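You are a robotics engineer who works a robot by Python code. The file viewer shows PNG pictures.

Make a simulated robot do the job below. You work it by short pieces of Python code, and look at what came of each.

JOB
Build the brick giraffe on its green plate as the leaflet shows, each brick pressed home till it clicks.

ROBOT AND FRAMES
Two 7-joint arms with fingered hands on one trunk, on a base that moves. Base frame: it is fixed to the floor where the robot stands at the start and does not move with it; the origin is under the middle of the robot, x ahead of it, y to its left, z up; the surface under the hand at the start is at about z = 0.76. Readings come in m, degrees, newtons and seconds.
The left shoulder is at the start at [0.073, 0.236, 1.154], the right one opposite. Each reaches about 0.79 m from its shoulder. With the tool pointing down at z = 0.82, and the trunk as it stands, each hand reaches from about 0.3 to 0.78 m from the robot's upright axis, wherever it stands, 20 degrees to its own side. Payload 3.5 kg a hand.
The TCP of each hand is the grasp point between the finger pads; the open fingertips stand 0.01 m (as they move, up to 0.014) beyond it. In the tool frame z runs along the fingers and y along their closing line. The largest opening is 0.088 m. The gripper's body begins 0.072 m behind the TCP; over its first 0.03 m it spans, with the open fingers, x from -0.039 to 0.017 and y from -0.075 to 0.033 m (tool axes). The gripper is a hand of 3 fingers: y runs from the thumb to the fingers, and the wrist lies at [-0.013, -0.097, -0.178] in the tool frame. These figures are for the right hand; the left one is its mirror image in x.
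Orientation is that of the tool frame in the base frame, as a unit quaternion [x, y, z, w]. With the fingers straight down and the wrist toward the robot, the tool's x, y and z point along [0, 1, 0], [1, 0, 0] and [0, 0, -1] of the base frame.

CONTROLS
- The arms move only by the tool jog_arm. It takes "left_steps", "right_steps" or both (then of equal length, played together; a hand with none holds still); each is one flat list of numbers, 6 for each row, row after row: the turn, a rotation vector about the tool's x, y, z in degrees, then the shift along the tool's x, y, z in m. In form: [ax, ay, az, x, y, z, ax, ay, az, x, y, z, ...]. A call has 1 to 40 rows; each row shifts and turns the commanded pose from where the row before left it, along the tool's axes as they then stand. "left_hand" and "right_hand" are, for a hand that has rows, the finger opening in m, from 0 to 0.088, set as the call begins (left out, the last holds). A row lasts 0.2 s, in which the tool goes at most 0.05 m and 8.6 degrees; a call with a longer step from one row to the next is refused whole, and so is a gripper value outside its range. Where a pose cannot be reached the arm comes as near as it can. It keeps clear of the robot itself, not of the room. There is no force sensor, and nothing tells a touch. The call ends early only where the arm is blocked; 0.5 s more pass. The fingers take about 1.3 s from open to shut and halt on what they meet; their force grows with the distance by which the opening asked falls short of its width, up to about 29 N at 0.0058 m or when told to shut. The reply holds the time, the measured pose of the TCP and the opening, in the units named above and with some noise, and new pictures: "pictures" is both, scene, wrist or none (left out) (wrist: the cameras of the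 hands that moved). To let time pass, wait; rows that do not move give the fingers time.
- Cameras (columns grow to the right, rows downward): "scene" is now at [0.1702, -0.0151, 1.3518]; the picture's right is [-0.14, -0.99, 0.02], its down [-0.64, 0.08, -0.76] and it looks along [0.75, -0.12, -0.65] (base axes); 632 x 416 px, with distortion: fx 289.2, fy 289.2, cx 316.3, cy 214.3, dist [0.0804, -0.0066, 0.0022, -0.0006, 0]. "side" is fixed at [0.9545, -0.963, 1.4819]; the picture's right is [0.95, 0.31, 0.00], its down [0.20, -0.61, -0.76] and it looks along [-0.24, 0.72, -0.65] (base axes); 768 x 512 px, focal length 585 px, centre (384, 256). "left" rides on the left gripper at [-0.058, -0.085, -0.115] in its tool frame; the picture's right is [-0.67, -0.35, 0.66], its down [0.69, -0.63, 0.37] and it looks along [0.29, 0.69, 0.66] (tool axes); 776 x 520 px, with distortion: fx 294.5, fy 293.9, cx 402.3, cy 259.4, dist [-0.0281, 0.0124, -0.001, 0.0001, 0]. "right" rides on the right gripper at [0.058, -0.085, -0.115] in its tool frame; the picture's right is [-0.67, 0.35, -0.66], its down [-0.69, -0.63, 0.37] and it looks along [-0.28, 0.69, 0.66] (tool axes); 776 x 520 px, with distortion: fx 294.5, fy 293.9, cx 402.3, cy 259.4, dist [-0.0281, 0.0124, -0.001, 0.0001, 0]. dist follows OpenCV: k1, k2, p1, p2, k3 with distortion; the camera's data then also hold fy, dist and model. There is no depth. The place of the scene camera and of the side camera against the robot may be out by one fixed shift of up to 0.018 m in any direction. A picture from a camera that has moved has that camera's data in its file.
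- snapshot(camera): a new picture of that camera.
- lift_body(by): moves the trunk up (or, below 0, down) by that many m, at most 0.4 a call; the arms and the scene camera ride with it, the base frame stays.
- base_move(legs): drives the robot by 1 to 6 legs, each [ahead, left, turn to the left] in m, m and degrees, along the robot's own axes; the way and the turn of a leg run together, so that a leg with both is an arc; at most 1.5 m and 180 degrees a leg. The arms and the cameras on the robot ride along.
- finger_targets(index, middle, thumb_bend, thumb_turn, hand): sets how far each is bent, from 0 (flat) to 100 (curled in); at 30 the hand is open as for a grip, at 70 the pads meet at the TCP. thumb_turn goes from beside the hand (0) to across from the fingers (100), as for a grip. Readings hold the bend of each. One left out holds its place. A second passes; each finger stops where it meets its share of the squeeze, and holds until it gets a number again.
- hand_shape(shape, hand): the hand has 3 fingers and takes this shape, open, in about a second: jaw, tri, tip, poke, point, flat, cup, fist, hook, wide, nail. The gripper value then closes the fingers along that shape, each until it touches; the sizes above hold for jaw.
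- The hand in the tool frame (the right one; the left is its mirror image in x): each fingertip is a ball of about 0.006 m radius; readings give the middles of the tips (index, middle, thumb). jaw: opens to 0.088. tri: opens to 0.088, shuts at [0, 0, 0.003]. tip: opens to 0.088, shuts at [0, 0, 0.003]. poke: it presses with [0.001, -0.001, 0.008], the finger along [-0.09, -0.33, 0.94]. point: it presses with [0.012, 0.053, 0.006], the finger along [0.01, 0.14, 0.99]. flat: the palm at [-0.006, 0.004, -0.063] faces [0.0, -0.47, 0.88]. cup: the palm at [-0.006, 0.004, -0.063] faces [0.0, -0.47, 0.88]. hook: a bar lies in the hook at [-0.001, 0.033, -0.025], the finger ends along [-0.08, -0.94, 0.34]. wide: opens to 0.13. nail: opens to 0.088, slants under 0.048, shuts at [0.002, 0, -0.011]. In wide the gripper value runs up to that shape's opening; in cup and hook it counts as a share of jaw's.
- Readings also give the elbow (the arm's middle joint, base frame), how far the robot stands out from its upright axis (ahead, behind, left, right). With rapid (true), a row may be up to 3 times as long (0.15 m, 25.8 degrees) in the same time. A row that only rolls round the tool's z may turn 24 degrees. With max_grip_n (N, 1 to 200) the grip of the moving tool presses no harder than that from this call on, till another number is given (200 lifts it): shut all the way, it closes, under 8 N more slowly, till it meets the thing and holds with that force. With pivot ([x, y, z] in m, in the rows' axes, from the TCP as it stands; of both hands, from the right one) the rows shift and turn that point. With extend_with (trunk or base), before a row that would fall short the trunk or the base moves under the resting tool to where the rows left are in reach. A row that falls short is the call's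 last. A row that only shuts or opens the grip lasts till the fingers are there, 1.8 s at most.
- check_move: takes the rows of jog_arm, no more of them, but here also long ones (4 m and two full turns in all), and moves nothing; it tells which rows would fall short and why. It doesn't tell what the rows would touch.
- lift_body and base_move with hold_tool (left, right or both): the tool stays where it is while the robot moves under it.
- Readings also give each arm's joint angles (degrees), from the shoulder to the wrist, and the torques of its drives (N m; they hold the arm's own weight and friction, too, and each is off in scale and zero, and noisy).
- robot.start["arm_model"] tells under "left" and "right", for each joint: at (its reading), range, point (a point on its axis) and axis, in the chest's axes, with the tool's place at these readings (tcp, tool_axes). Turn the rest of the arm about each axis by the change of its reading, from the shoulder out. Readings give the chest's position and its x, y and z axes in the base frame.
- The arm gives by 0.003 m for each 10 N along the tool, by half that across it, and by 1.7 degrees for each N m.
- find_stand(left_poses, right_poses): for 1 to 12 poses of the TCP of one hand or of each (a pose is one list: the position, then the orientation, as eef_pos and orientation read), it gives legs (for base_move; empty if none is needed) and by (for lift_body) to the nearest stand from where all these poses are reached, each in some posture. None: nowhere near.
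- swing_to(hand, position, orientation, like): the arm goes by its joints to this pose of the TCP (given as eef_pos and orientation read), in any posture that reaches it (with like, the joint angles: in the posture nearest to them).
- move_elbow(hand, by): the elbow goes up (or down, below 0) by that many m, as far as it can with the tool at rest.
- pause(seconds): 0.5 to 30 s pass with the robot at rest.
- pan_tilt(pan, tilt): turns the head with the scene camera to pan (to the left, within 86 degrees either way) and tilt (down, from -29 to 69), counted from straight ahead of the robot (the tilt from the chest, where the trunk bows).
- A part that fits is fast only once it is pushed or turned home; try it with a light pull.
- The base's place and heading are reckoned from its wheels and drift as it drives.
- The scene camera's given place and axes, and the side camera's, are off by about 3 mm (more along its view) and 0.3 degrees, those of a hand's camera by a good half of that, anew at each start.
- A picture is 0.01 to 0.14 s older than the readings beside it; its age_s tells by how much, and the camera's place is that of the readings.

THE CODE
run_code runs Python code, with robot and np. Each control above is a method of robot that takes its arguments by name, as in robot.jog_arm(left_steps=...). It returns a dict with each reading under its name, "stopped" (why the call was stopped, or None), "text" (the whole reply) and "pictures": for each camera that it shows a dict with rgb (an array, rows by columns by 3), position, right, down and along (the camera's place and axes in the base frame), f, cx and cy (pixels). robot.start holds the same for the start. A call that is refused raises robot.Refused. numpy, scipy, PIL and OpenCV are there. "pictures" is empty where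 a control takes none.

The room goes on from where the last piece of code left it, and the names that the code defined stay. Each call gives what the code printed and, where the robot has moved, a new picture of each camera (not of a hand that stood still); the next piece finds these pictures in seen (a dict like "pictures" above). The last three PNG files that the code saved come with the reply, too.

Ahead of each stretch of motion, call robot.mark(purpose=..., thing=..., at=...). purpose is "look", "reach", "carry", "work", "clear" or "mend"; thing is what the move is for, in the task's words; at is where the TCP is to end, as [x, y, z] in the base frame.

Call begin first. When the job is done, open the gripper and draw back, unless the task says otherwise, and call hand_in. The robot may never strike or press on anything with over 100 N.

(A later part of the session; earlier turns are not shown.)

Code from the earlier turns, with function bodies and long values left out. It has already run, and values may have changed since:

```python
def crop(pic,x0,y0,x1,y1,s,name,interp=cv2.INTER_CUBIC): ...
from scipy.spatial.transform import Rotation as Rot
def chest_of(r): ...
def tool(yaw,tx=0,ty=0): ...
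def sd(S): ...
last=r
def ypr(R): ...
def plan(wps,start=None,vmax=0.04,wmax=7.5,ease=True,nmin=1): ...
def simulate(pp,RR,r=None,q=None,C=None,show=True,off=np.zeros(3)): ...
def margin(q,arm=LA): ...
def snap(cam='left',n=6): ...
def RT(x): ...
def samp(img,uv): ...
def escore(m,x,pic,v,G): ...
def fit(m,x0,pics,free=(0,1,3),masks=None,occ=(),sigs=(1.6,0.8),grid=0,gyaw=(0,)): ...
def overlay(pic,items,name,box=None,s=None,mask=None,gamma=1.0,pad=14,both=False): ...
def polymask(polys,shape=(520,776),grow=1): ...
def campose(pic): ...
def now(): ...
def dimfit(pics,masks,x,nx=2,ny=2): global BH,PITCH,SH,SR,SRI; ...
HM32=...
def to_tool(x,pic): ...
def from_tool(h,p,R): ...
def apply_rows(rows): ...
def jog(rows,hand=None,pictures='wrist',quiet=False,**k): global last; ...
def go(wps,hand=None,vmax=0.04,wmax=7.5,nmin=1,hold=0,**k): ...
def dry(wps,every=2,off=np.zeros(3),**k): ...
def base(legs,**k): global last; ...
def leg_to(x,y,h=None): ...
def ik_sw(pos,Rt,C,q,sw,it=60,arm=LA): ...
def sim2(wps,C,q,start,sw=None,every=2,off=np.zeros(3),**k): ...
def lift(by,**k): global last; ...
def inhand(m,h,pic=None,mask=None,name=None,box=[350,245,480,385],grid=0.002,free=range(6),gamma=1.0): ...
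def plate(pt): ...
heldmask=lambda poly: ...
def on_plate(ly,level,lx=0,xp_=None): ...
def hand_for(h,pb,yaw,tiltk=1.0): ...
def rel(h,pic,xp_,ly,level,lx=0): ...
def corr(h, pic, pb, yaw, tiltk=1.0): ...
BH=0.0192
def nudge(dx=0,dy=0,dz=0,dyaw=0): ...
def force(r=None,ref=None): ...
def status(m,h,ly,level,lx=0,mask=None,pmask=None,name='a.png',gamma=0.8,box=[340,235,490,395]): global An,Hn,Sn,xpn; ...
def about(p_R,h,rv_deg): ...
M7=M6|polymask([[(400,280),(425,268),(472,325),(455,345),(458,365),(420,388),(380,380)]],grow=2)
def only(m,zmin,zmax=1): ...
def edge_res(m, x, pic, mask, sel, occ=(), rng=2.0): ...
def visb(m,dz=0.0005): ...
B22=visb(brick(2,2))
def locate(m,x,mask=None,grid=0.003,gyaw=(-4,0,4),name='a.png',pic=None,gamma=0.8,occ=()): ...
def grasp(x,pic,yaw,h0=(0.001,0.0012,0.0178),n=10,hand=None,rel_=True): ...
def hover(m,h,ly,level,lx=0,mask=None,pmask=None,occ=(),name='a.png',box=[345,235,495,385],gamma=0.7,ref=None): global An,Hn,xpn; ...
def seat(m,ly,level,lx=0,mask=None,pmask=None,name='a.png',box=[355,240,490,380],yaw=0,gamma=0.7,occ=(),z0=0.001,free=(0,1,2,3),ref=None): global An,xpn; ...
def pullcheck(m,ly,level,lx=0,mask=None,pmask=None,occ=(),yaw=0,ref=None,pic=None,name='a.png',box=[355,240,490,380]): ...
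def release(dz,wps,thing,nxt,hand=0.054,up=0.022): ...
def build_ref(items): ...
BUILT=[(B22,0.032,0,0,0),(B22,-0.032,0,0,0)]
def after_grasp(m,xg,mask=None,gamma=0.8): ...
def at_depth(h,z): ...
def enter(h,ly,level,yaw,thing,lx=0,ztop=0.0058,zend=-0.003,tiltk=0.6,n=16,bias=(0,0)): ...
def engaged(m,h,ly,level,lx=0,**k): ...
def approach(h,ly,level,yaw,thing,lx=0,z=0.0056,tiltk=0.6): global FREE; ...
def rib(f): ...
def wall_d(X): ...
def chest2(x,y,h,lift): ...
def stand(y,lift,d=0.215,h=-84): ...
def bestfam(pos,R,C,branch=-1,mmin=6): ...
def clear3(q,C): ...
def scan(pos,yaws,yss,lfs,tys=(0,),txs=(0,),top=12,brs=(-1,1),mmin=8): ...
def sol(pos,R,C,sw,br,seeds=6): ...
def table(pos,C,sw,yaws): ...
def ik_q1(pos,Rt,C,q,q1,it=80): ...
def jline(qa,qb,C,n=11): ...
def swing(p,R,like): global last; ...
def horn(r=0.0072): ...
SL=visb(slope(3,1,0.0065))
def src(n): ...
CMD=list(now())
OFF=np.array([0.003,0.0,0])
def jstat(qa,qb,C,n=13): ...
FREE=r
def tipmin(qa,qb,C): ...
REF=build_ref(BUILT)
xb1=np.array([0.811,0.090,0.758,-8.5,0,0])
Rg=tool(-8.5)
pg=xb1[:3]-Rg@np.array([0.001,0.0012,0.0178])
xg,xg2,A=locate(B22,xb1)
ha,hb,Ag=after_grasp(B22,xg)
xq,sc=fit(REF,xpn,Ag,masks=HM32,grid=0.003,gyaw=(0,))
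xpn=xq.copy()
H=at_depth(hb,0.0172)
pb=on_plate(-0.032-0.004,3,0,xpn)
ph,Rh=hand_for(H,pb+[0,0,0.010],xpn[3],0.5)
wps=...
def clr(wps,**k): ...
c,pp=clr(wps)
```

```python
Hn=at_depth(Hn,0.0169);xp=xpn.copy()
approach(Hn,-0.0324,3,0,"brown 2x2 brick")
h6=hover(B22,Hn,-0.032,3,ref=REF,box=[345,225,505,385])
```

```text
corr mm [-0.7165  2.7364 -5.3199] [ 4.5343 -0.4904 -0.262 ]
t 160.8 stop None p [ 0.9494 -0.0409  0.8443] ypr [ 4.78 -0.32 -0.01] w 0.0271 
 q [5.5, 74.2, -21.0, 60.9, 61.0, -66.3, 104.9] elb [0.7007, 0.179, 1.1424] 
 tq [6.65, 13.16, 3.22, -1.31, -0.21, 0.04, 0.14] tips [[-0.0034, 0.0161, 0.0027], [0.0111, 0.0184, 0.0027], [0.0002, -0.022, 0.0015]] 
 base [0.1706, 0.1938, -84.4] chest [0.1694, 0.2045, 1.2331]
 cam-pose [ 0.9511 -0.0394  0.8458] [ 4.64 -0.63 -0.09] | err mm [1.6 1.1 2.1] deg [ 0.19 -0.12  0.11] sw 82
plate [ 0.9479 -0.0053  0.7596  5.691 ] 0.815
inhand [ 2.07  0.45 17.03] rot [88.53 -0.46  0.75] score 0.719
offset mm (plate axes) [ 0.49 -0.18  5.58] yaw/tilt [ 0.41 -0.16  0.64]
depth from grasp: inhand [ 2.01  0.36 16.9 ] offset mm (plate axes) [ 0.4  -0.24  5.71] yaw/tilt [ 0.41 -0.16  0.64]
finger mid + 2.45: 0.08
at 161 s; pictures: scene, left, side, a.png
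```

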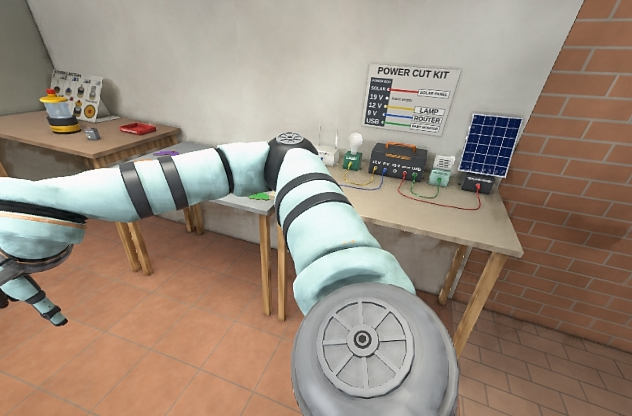

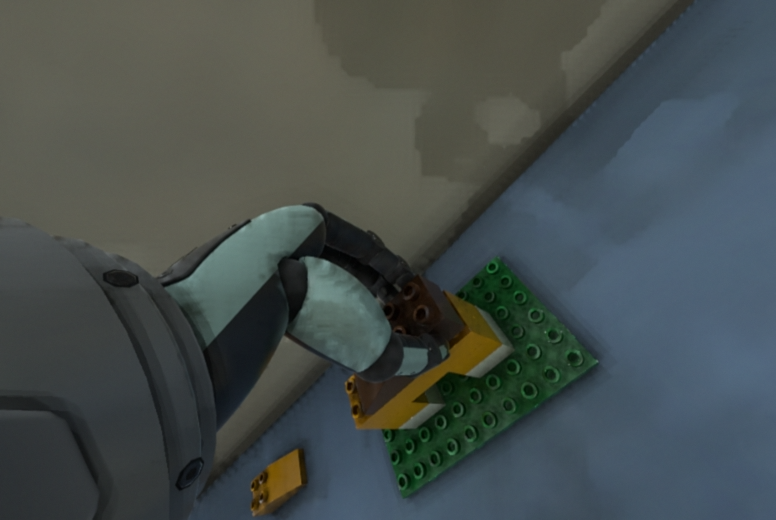

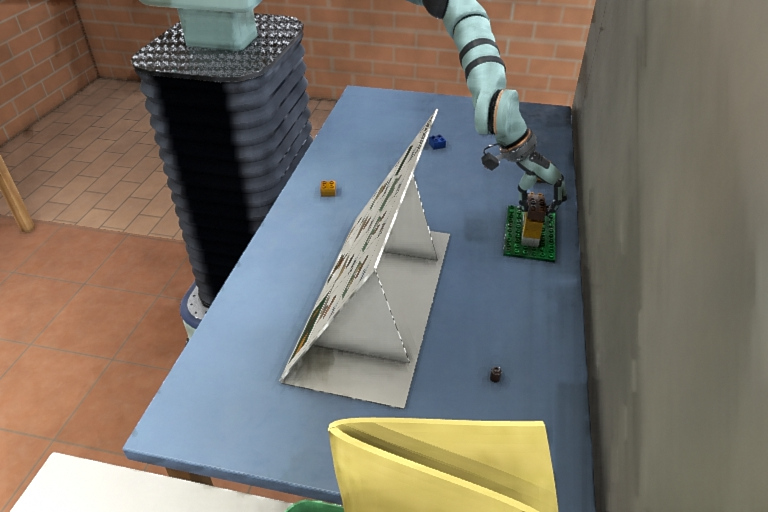

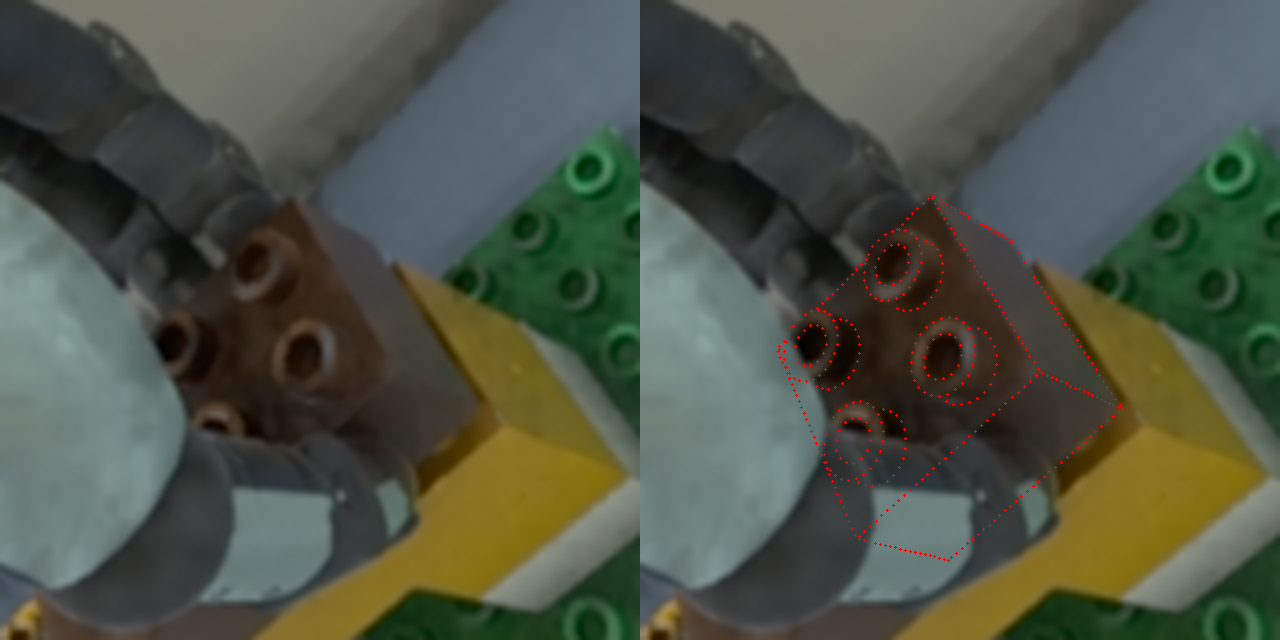

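```python
robot.mark(purpose="work",thing="brown 2x2 brick",at=list(map(float,CMD[0]-[0,0,0.008])))
r=go([nudge(-0.35,0.0,-0.9,-0.2),nudge(-0.35,0.0,-8,-0.2)],vmax=0.003)
print('force',np.round(force(ref=FREE),1))
h6=engaged(B22,Hn,-0.032,3,ref=REF,box=[345,225,505,385])
```

```text
t 161.7 stop None p [ 0.9487 -0.041   0.8397] ypr [ 4.3  -0.56 -0.1 ] w 0.0272 
 q [6.0, 73.4, -21.3, 59.9, 60.2, -65.4, 103.9] elb [0.6967, 0.1776, 1.1371] 
 tq [4.1, 8.54, 1.31, -0.98, 0.45, 0.11, 0.17] tips [[-0.0034, 0.0161, 0.0027], [0.01, 0.0167, 0.0014], [-0.0002, -0.0212, 0.0015]] 
 base [0.1706, 0.1938, -84.4] chest [0.1672, 0.2047, 1.2341]
 cam-pose [ 0.9483 -0.0389  0.8405] [ 4.29 -0.72  0.01] | err mm [-0.9  1.6  4.7] deg [ 0.29 -0.21 -0.04] sw 82
force [ 1.1 -0.5  8. ]
plate [ 0.9454 -0.0042  0.7572  5.7997] 0.813
inhand [ 1.62  0.13 15.79] rot [88.44 -0.48  0.2 ] score 0.708
offset mm (plate axes) [-0.26 -1.14  3.89] yaw/tilt [ 0.05 -0.24  0.2 ]
depth from grasp: inhand [ 2.13  0.86 16.9 ] offset mm (plate axes) [ 0.49 -0.64  2.79] yaw/tilt [ 0.05 -0.24  0.2 ]
finger mid + 2.45: 0.05
  if z=4.5: xy [-0.68 -1.41] in hand [ 1.33 -0.27 15.18]
  if z=3.5: xy [ 0.01 -0.96] in hand [ 1.8   0.39 16.18]
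  if z=2.5: xy [ 0.69 -0.51] in hand [ 2.27  1.05 17.19]
at 162 s; pictures: scene, side, a.png
```

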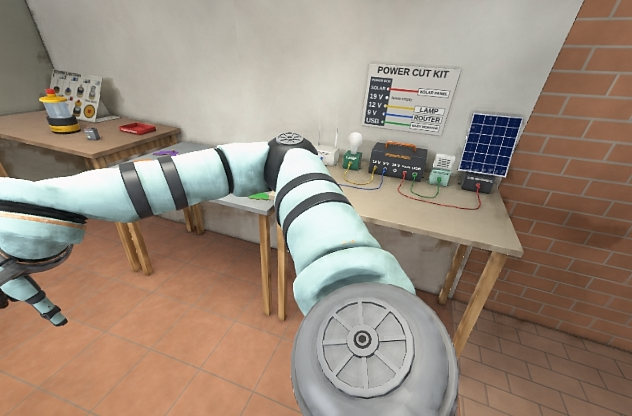

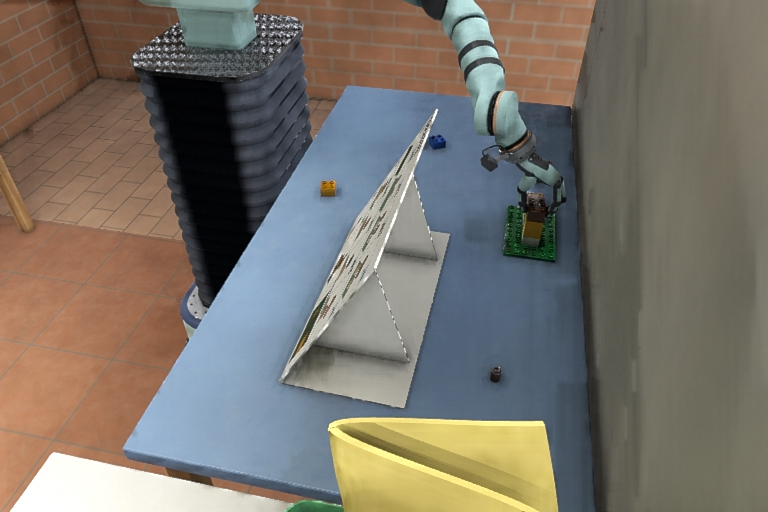

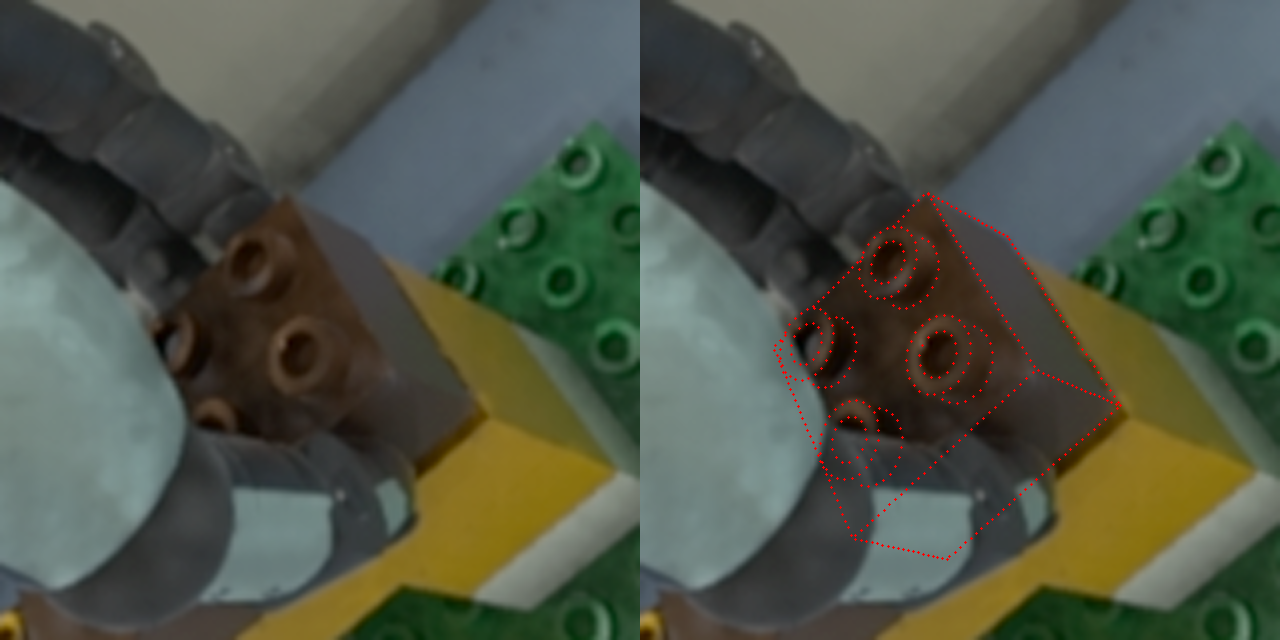

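```python
robot.mark(purpose="work",thing="brown 2x2 brick",at=list(map(float,CMD[0]-[0,0,0.012])))
r=go([nudge(0,0.5,-3),nudge(0,0.5,-11.5)],vmax=0.004,hand=0,max_grip_n=22,hold=1)
print('force',np.round(force(ref=FREE),1))
x0=seat(B22,-0.032,3,ref=REF,box=[345,225,505,385])
```

```text
t 162.8 stop None p [ 0.9495 -0.0402  0.836 ] ypr [ 4.46 -0.97 -0.2 ] w 0.0252 
 q [6.8, 72.3, -21.7, 58.3, 59.0, -64.6, 103.5] elb [0.6985, 0.1779, 1.1335] 
 tq [0.21, 0.82, -1.87, 0.04, 2.0, 0.34, -0.07] tips [[-0.006, 0.0168, 0.0038], [0.0092, 0.0179, 0.0027], [-0.0002, -0.0212, 0.0015]] 
 base [0.1706, 0.1939, -84.4] chest [0.1647, 0.2056, 1.2349]
 cam-pose [ 0.9499 -0.0391  0.8376] [ 4.35 -1.1  -0.17] | err mm [ 0.8  0.9 13.3] deg [ 0.13 -0.6   0.01] sw 83
force [ 5.8 -2.1 19.2]
plate [ 0.9473 -0.0051  0.7579  5.758   0.      0.    ] 0.817
  top z [0.   0.   3.12 0.   0.   0.  ] 0.570
  z+tilt [0.   0.   3.64 0.   0.02 1.83] 0.661
  free [-0.16 -1.    4.08 -0.73 -0.4   0.06] 0.688
  in hand if seated [ 2.12  0.39 16.12]
at 163 s; pictures: scene, left, side, a.png
```

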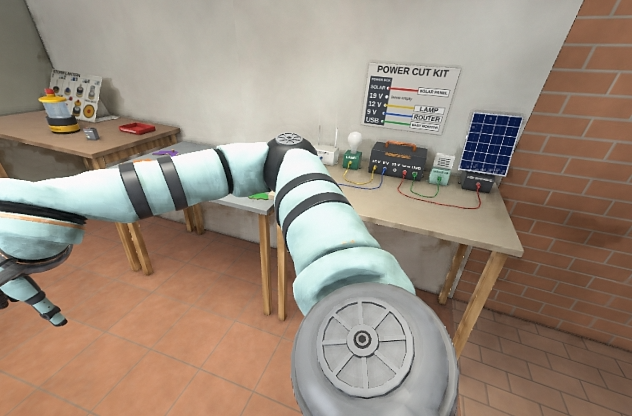

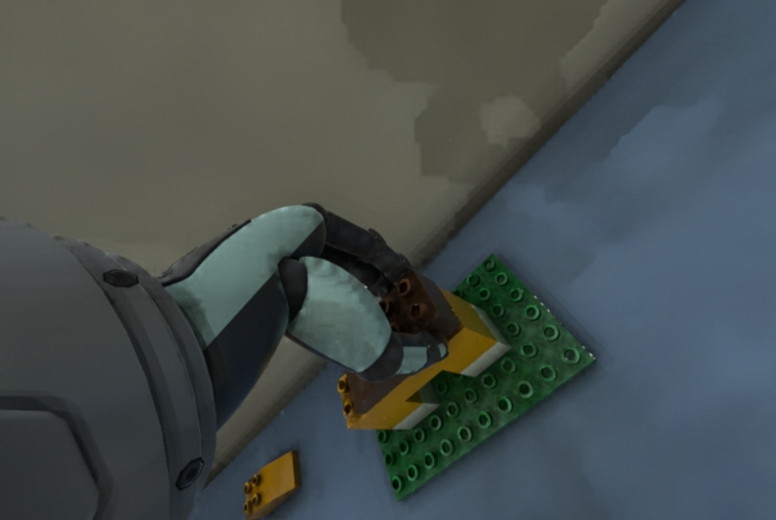

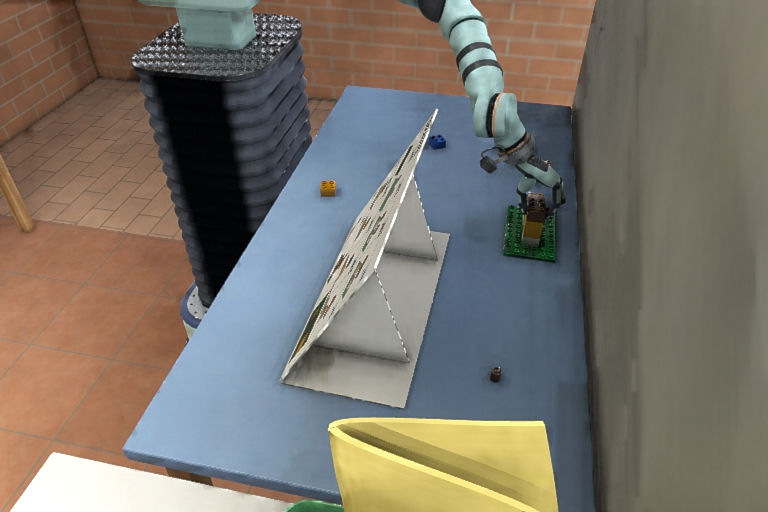

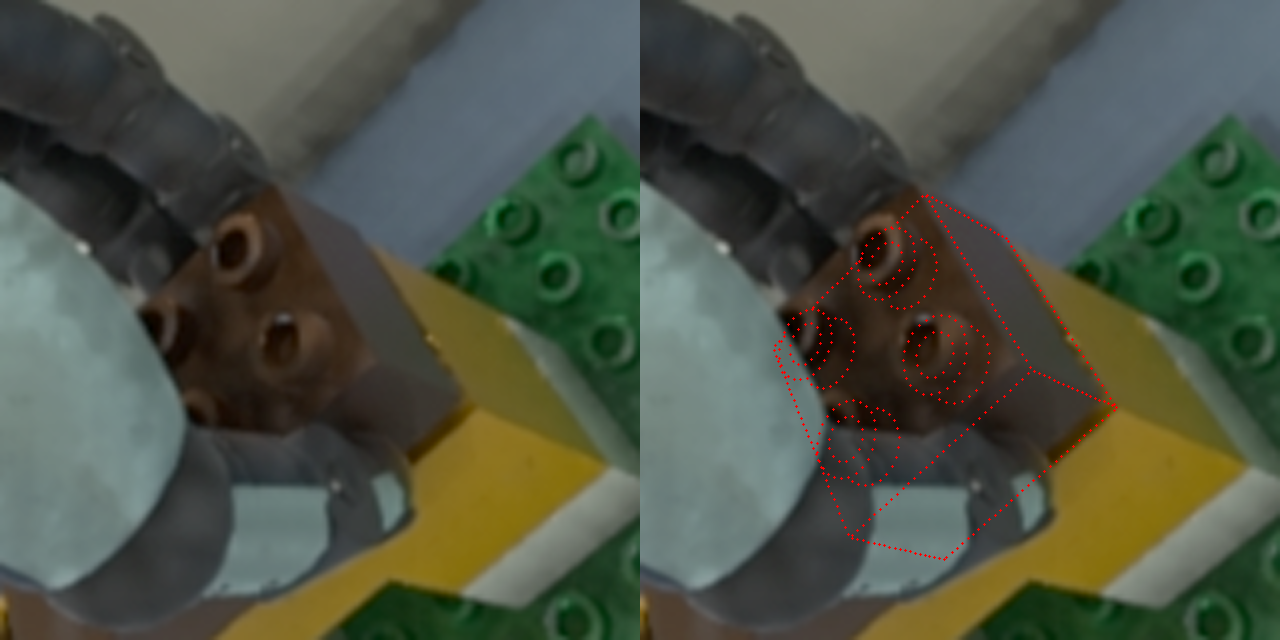

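```python
robot.mark(purpose="mend",thing="brown 2x2 brick",at=list(map(float,CMD[0]+[0,0,0.016])))
r=go([nudge(0,0,15.8)],vmax=0.008,hand=0,max_grip_n=14)
print('force',np.round(force(ref=FREE),1))
Hn=at_depth(Hn,0.0135)
h6=hover(B22,Hn,-0.032,3,ref=REF,box=[345,225,505,385])
```

```text
t 164.0 stop None p [ 0.9487 -0.0394  0.8398] ypr [ 4.3 -0.4 -0.1] w 0.0247 
 q [5.3, 73.7, -20.9, 60.7, 60.4, -65.6, 104.3] elb [0.6988, 0.1795, 1.1378] 
 tq [6.79, 13.71, 3.6, -0.78, -0.42, -0.06, 0.17] tips [[-0.0049, 0.0172, 0.003], [0.0097, 0.0176, 0.0038], [0.0006, -0.0219, 0.002]] 
 base [0.1706, 0.1938, -84.4] chest [0.1695, 0.2037, 1.2343]
 cam-pose [ 0.9495 -0.0375  0.8408] [ 4.27 -0.56 -0.12] | err mm [0.4 2.5 0.7] deg [ 0.14 -0.06 -0.06] sw 82
force [ 2.6 -1.1 -3. ]
plate [ 0.9475 -0.0063  0.7624  5.5368] 0.692
inhand [ 1.96  0.8  14.16] rot [89.59 -0.31 -2.53] score 0.730
offset mm (plate axes) [0.03 2.71 0.63] yaw/tilt [-0.85 -0.25 -2.66]
depth from grasp: inhand [ 1.65  0.36 13.5 ] offset mm (plate axes) [-0.43  2.41  1.29] yaw/tilt [-0.85 -0.25 -2.66]
finger mid + 2.45: 0.2
at 164 s; pictures: scene, right, left, side, a.png
```

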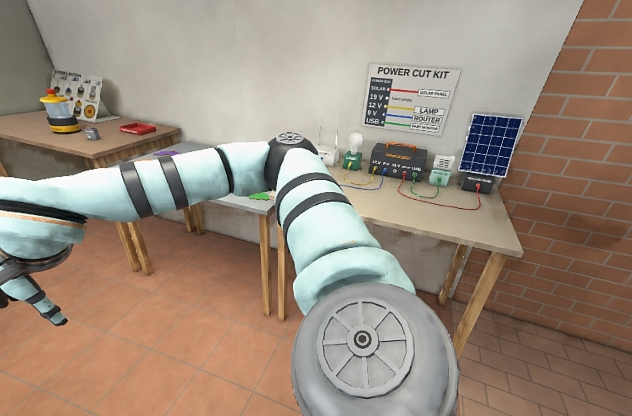

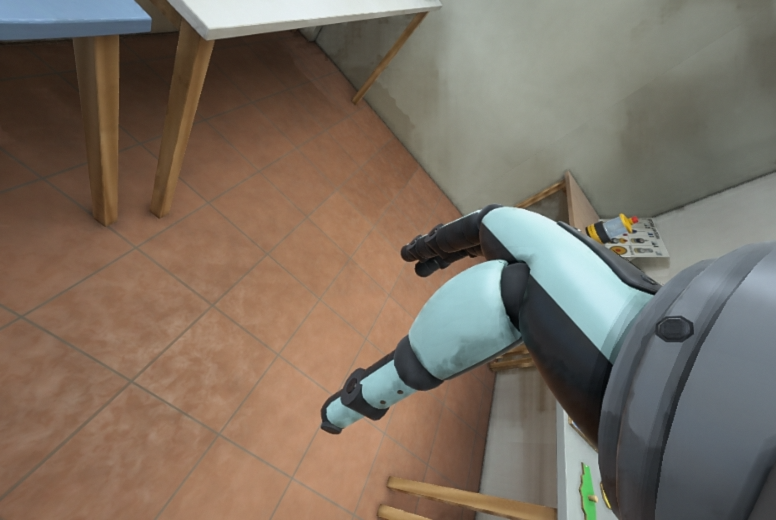

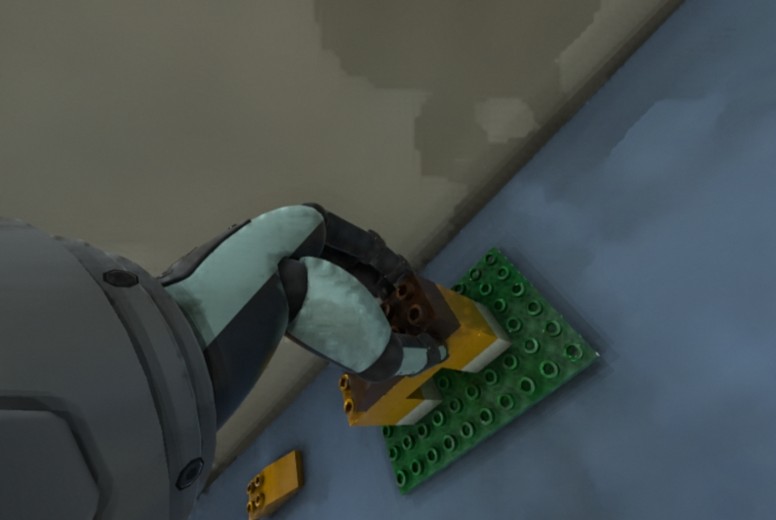

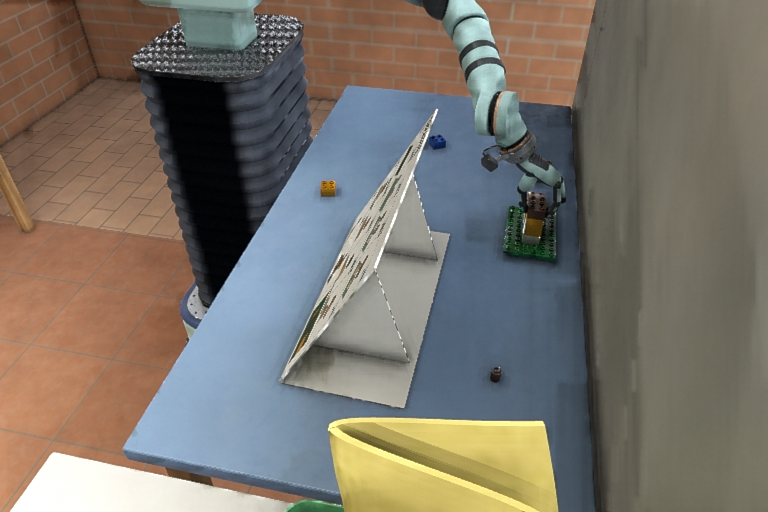

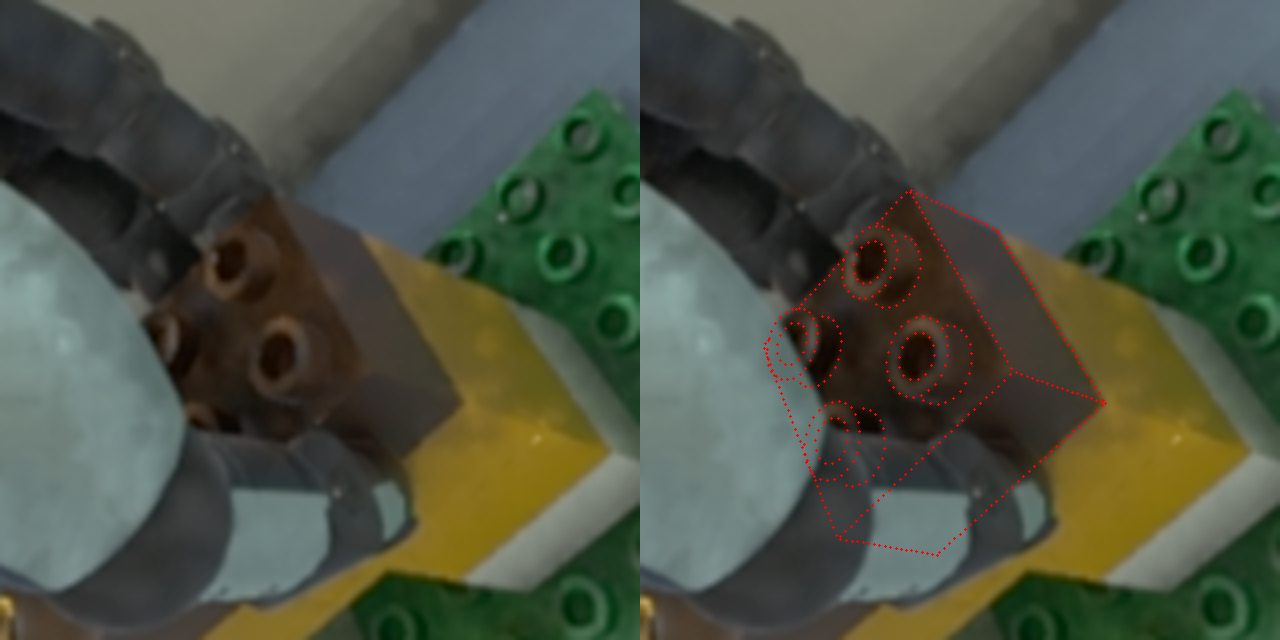

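```python
xpn=np.array([0.9473,-0.0051,0.7579,5.758,0,0])
pic=snap(n=12);best=None
for dz,rx in ((0.003,-2),(0.004,-3),(0.003,0),(0.002,-2)):
    x0=np.r_[on_plate(-0.032,3,0,xpn)+[0,0,dz+0.002],xpn[3],0,0]
    o=fit(REF,xpn+[0,0,dz,0,0,rx],pic,masks=M7,free=range(6),occ=[(B22,x0)],sigs=(1.5,0.7));print(o)
    if best is None or o[1]>best[1]:best=o
xq=best[0];R,t=RT(xq);x0=np.r_[on_plate(-0.032,3,0,xq),Rot.from_matrix(R).as_euler('ZYX',degrees=True)]
for lab,mm,fr in (('top z',only(B22,BH-1e-5),(2,)),('z+tilt',B22,(2,4,5)),('free',B22,range(6))):
    x,sc=fit(mm,x0,pic,masks=HM32,free=fr,sigs=(1.3,0.7));print(' ',lab,np.round((x-x0)*[1e3,1e3,1e3,1,1,1],2),'%.3f'%sc)
overlay(pic,[(B22,x0),(REF,xq)],'a.png',box=[335,235,610,500],both=True,gamma=0.7)
crop(np.uint8(255*(pic['rgb']/255.)**0.6),380,260,500,380,9,'b.png')
```

```text
(array([ 0.9474, -0.0074,  0.7624,  4.6747,  0.3533, -2.9322]), np.float64(0.8039189304173057))
(array([ 0.9474, -0.0073,  0.7624,  4.6884,  0.3643, -2.9076]), np.float64(0.803868733127116))
(array([ 0.9474, -0.0074,  0.7624,  4.6748,  0.3569, -2.9262]), np.float64(0.8037224275247253))
(array([ 0.9474, -0.0073,  0.7624,  4.68  ,  0.3725, -2.9078]), np.float64(0.803859837925894))
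  top z [ 0.    0.   -0.71  0.    0.    0.  ] 0.699
  z+tilt [ 0.    0.   -0.5   0.   -0.87 -0.27] 0.724
  free [ 0.3   0.48 -1.    0.05 -0.67  0.25] 0.729
at 164 s; pictures: a.png, b.png
```

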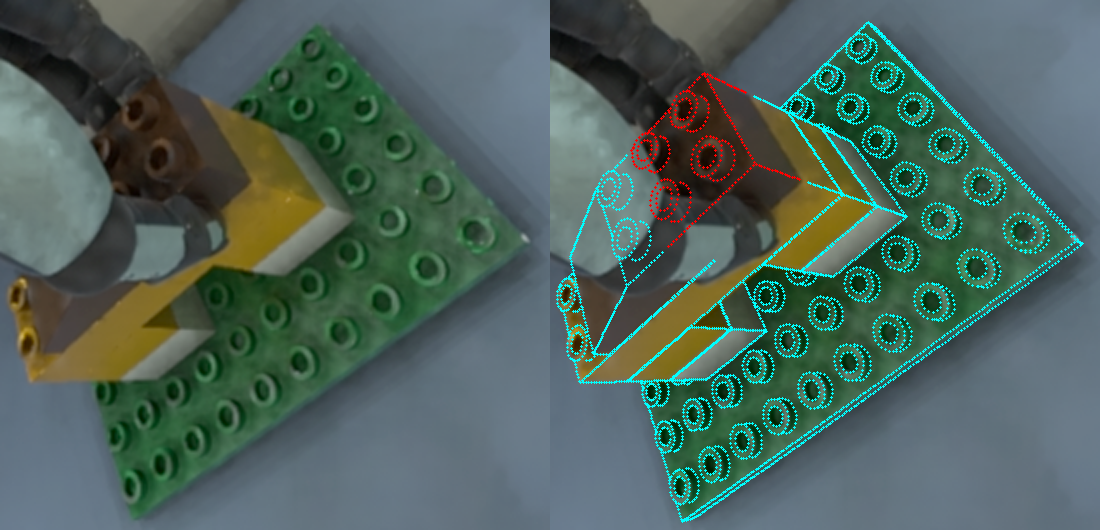

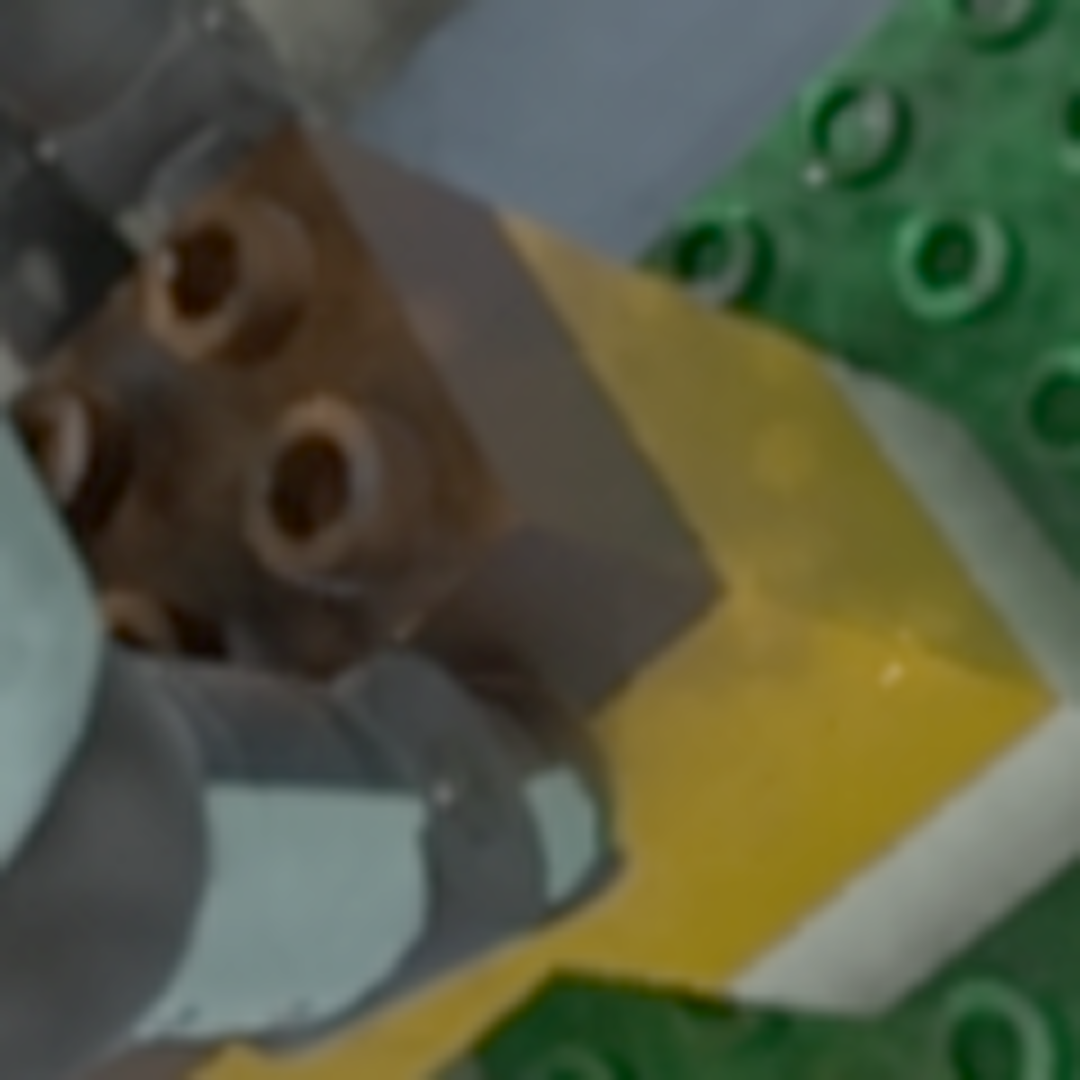

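```python
BUILT.append((B22,-0.032,3,0,0));REF=build_ref(BUILT)
xpn=np.array([0.9474,-0.0073,0.7579,4.7,0,0])
xy1=np.array([0.5115,0.006,0.758,20,0,0])
Rg=tool(-70);pg=xy1[:3]-Rg@np.array([0.001,0.0012,0.0178])
wps=[(np.array([0.89,0.01,0.865]),tool(-5)),(np.array([0.76,0.07,0.835]),tool(-25)),(np.array([0.615,0.03,0.835]),tool(-52)),(pg+[0.008,0.002,0.05],tool(-68)),(pg+[0,0,0.03],Rg)]
C0=[CMD[0].copy(),CMD[1].copy()];CMD[0]=CMD[0]+[0,0,-0.0065]
q=dry([(CMD[0]+[0,0,0.03],CMD[1])]+wps,off=OFF,vmax=0.035)
CMD[0]=C0[0]
```

```text
[ 0.949 -0.04   0.834] [  6.  72. -22.  59.  59. -65. 104.] e0.0000 elb [0.7  0.18 1.13] clr [0.056 0.032]
[ 0.935 -0.027  0.865] [ -3.  80. -18.  71.  63. -65. 107.] e0.0000 elb [0.71 0.21 1.17] clr [0.053 0.044]
[0.883 0.014 0.865] [-25.  89. -12.  91.  57. -57. 119.] e0.0000 elb [0.71 0.25 1.22] clr [0.039 0.092]
[0.827 0.049 0.85 ] [-42.  92.  -7. 104.  40. -52. 131.] e0.0000 elb [0.71 0.27 1.25] clr [0.056 0.145]
[0.766 0.07  0.835] [-49.  88.  -6. 115.  25. -54. 136.] e0.0000 elb [0.7  0.29 1.24] clr [0.1   0.206]
[0.7   0.058 0.835] [-47.  86.  -9. 124.  17. -59. 133.] e0.0000 elb [0.7  0.3  1.23] clr [0.097 0.254]
[0.637 0.036 0.835] [-39.  83. -17. 131.  14. -64. 126.] e0.0000 elb [0.7  0.3  1.21] clr [0.06  0.255]
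[0.572 0.02  0.834] [-30.  77. -27. 137.  13. -71. 117.] e0.0000 elb [0.69 0.29 1.17] clr [0.063 0.261]
[0.513 0.008 0.817] [-21.  69. -37. 137.  10. -73. 107.] e0.0000 elb [0.68 0.28 1.12] clr [0.095 0.275]
[0.51  0.007 0.806] [-20.  67. -38. 135.   8. -71. 106.] e0.0000 elb [0.67 0.28 1.11] clr [0.093 0.278]
17 ['every row is in reach', 'left fingertips at the last pose, as now bent (base frame): [[0.512, -0.011, 0.809], [0.526, -0.006, 0.809], [0.504, 0.028, 0.81]]']
at 164 s; pictures: scene, side
```

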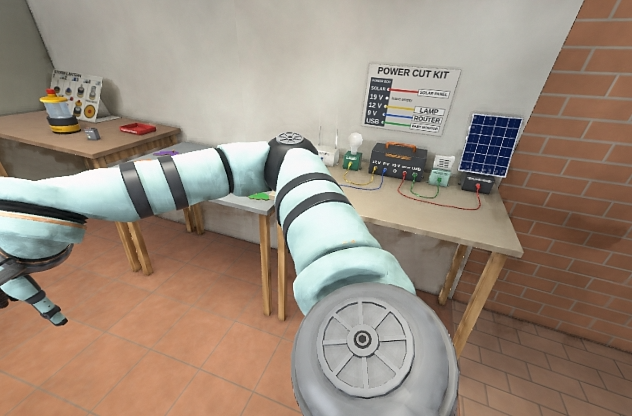

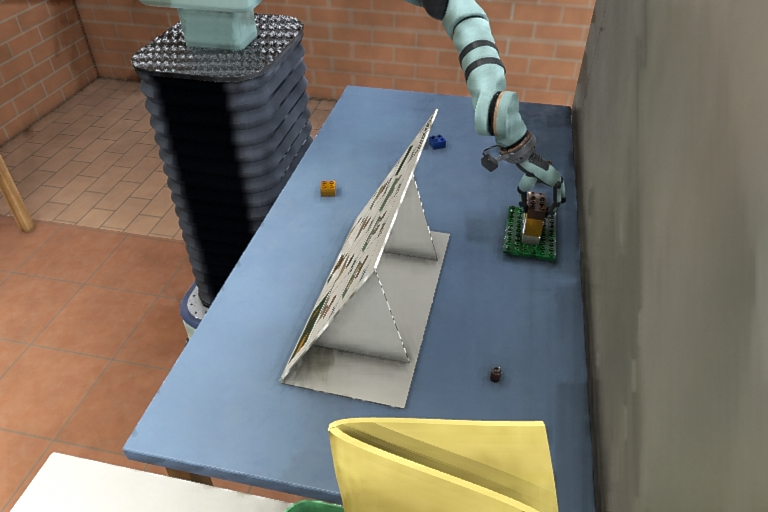

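```python
r=release(6.8,wps,"brown 2x2 brick","yellow 2x2 brick",up=0.032)
xg,xg2,A=locate(B22,xy1,grid=0.005)
```

```text
cam-pose [ 0.9494 -0.0395  0.8343] [ 4.2  -0.57  0.03] | err mm [0.2 0.5 1. ] deg [ 0.3  -0.06 -0.13] sw 82
t 171.0 stop None p [0.51   0.0061 0.8059] ypr [-70.08   0.02  -0.11] w 0.0534 
 q [-22.1, 67.5, -36.1, 135.7, 7.9, -70.8, 105.0] elb [0.67, 0.2899, 1.1089] 
 tq [0.74, 6.45, 1.6, 1.71, -0.24, 0.06, 0.15] tips [[-0.005, 0.0331, 0.0044], [0.0086, 0.0323, 0.0038], [-0.001, -0.0339, 0.0025]] 
 base [0.1706, 0.1938, -84.4] chest [0.168, 0.2046, 1.2308]
 cam-pose [0.5117 0.0076 0.8067] [-70.17  -0.06   0.08] | err mm [1.5 0.8 0.9] deg [-0.03 -0.09 -0.17] sw 82
z fixed [ 0.5121  0.0013  0.758  19.7606] 0.997
z free  [ 0.5119  0.0014  0.7584 19.7972] 1.027
at 171 s; pictures: scene, left, side, a.png
```

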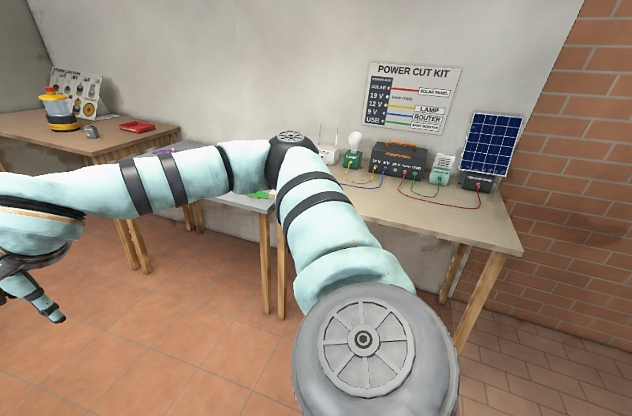

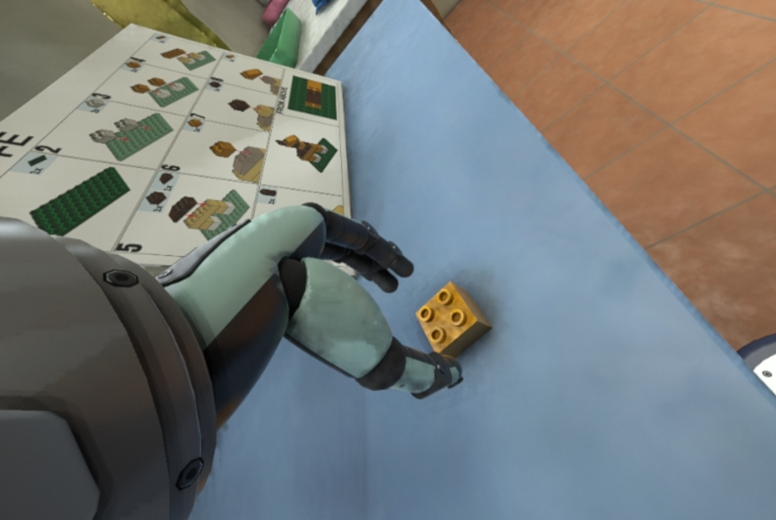

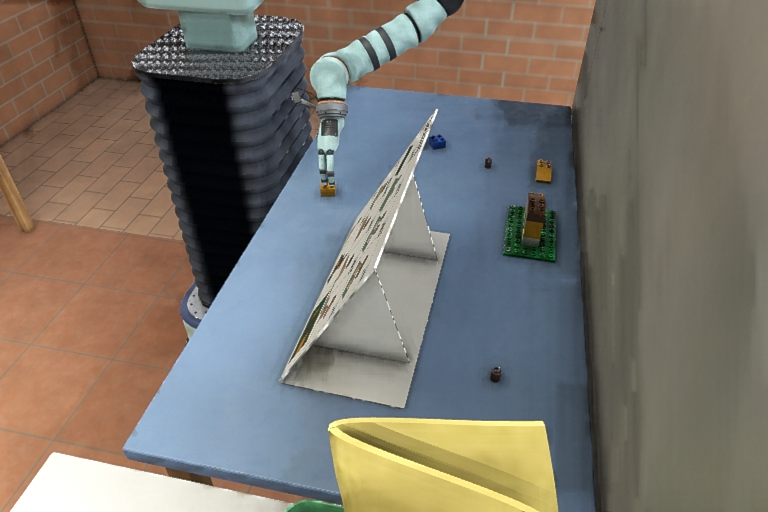

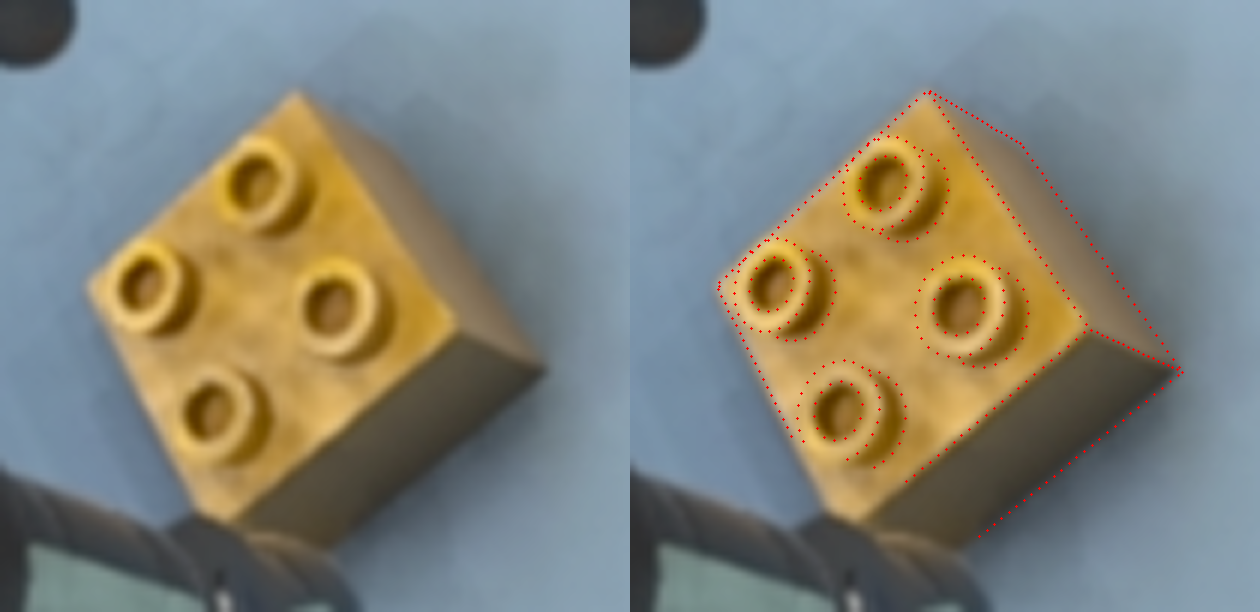

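```python
LF=snap(n=16)
crop(LF,100,15,350,265,4,'b.png')
xg[3]-=90
robot.mark(purpose="reach",thing="yellow 2x2 brick",at=list(map(float,xg[:3]+[0,0,0.0175])))
r=grasp(xg,A,xg[3],h0=(0.0015,0.0012,0.0172),n=12)
ha,hb,Ag=after_grasp(B22,xg)
```

```text
cam-pose [0.51   0.0011 0.7746] [-70.18  -0.15  -0.08] | err mm [ 0.5 -0.4 -0.1] deg [-0.17  0.02  0.06] sw 86
t 173.6 stop None p [0.5109 0.0019 0.7762] ypr [-70.08   0.02  -0.11] w 0.0271 
 q [-20.0, 63.2, -38.6, 129.2, 4.4, -67.2, 103.3] elb [0.6605, 0.2871, 1.0885] 
 tq [1.05, 5.53, 1.08, 1.67, -0.28, 0.01, 0.16] tips [[-0.0049, 0.0171, 0.0031], [0.0099, 0.018, 0.0026], [0.0003, -0.0227, 0.002]] 
 base [0.1706, 0.1938, -84.4] chest [0.168, 0.2046, 1.2308]
 cam-pose [0.5106 0.0016 0.7743] [-70.17  -0.15  -0.04] | err mm [ 1.1  0.1 -0.5] deg [-0.16 -0.01  0.07] sw 85
z fixed [  0.5091   0.0028   0.758  -69.52  ] 0.914
z free  [  0.51     0.002    0.7567 -69.6186] 0.952
zfix [-1.02 -1.65 16.28] zfree [-0.43 -0.67 17.57] finger y -0.13
at 174 s; pictures: scene, left, side, b.png, a.png
```

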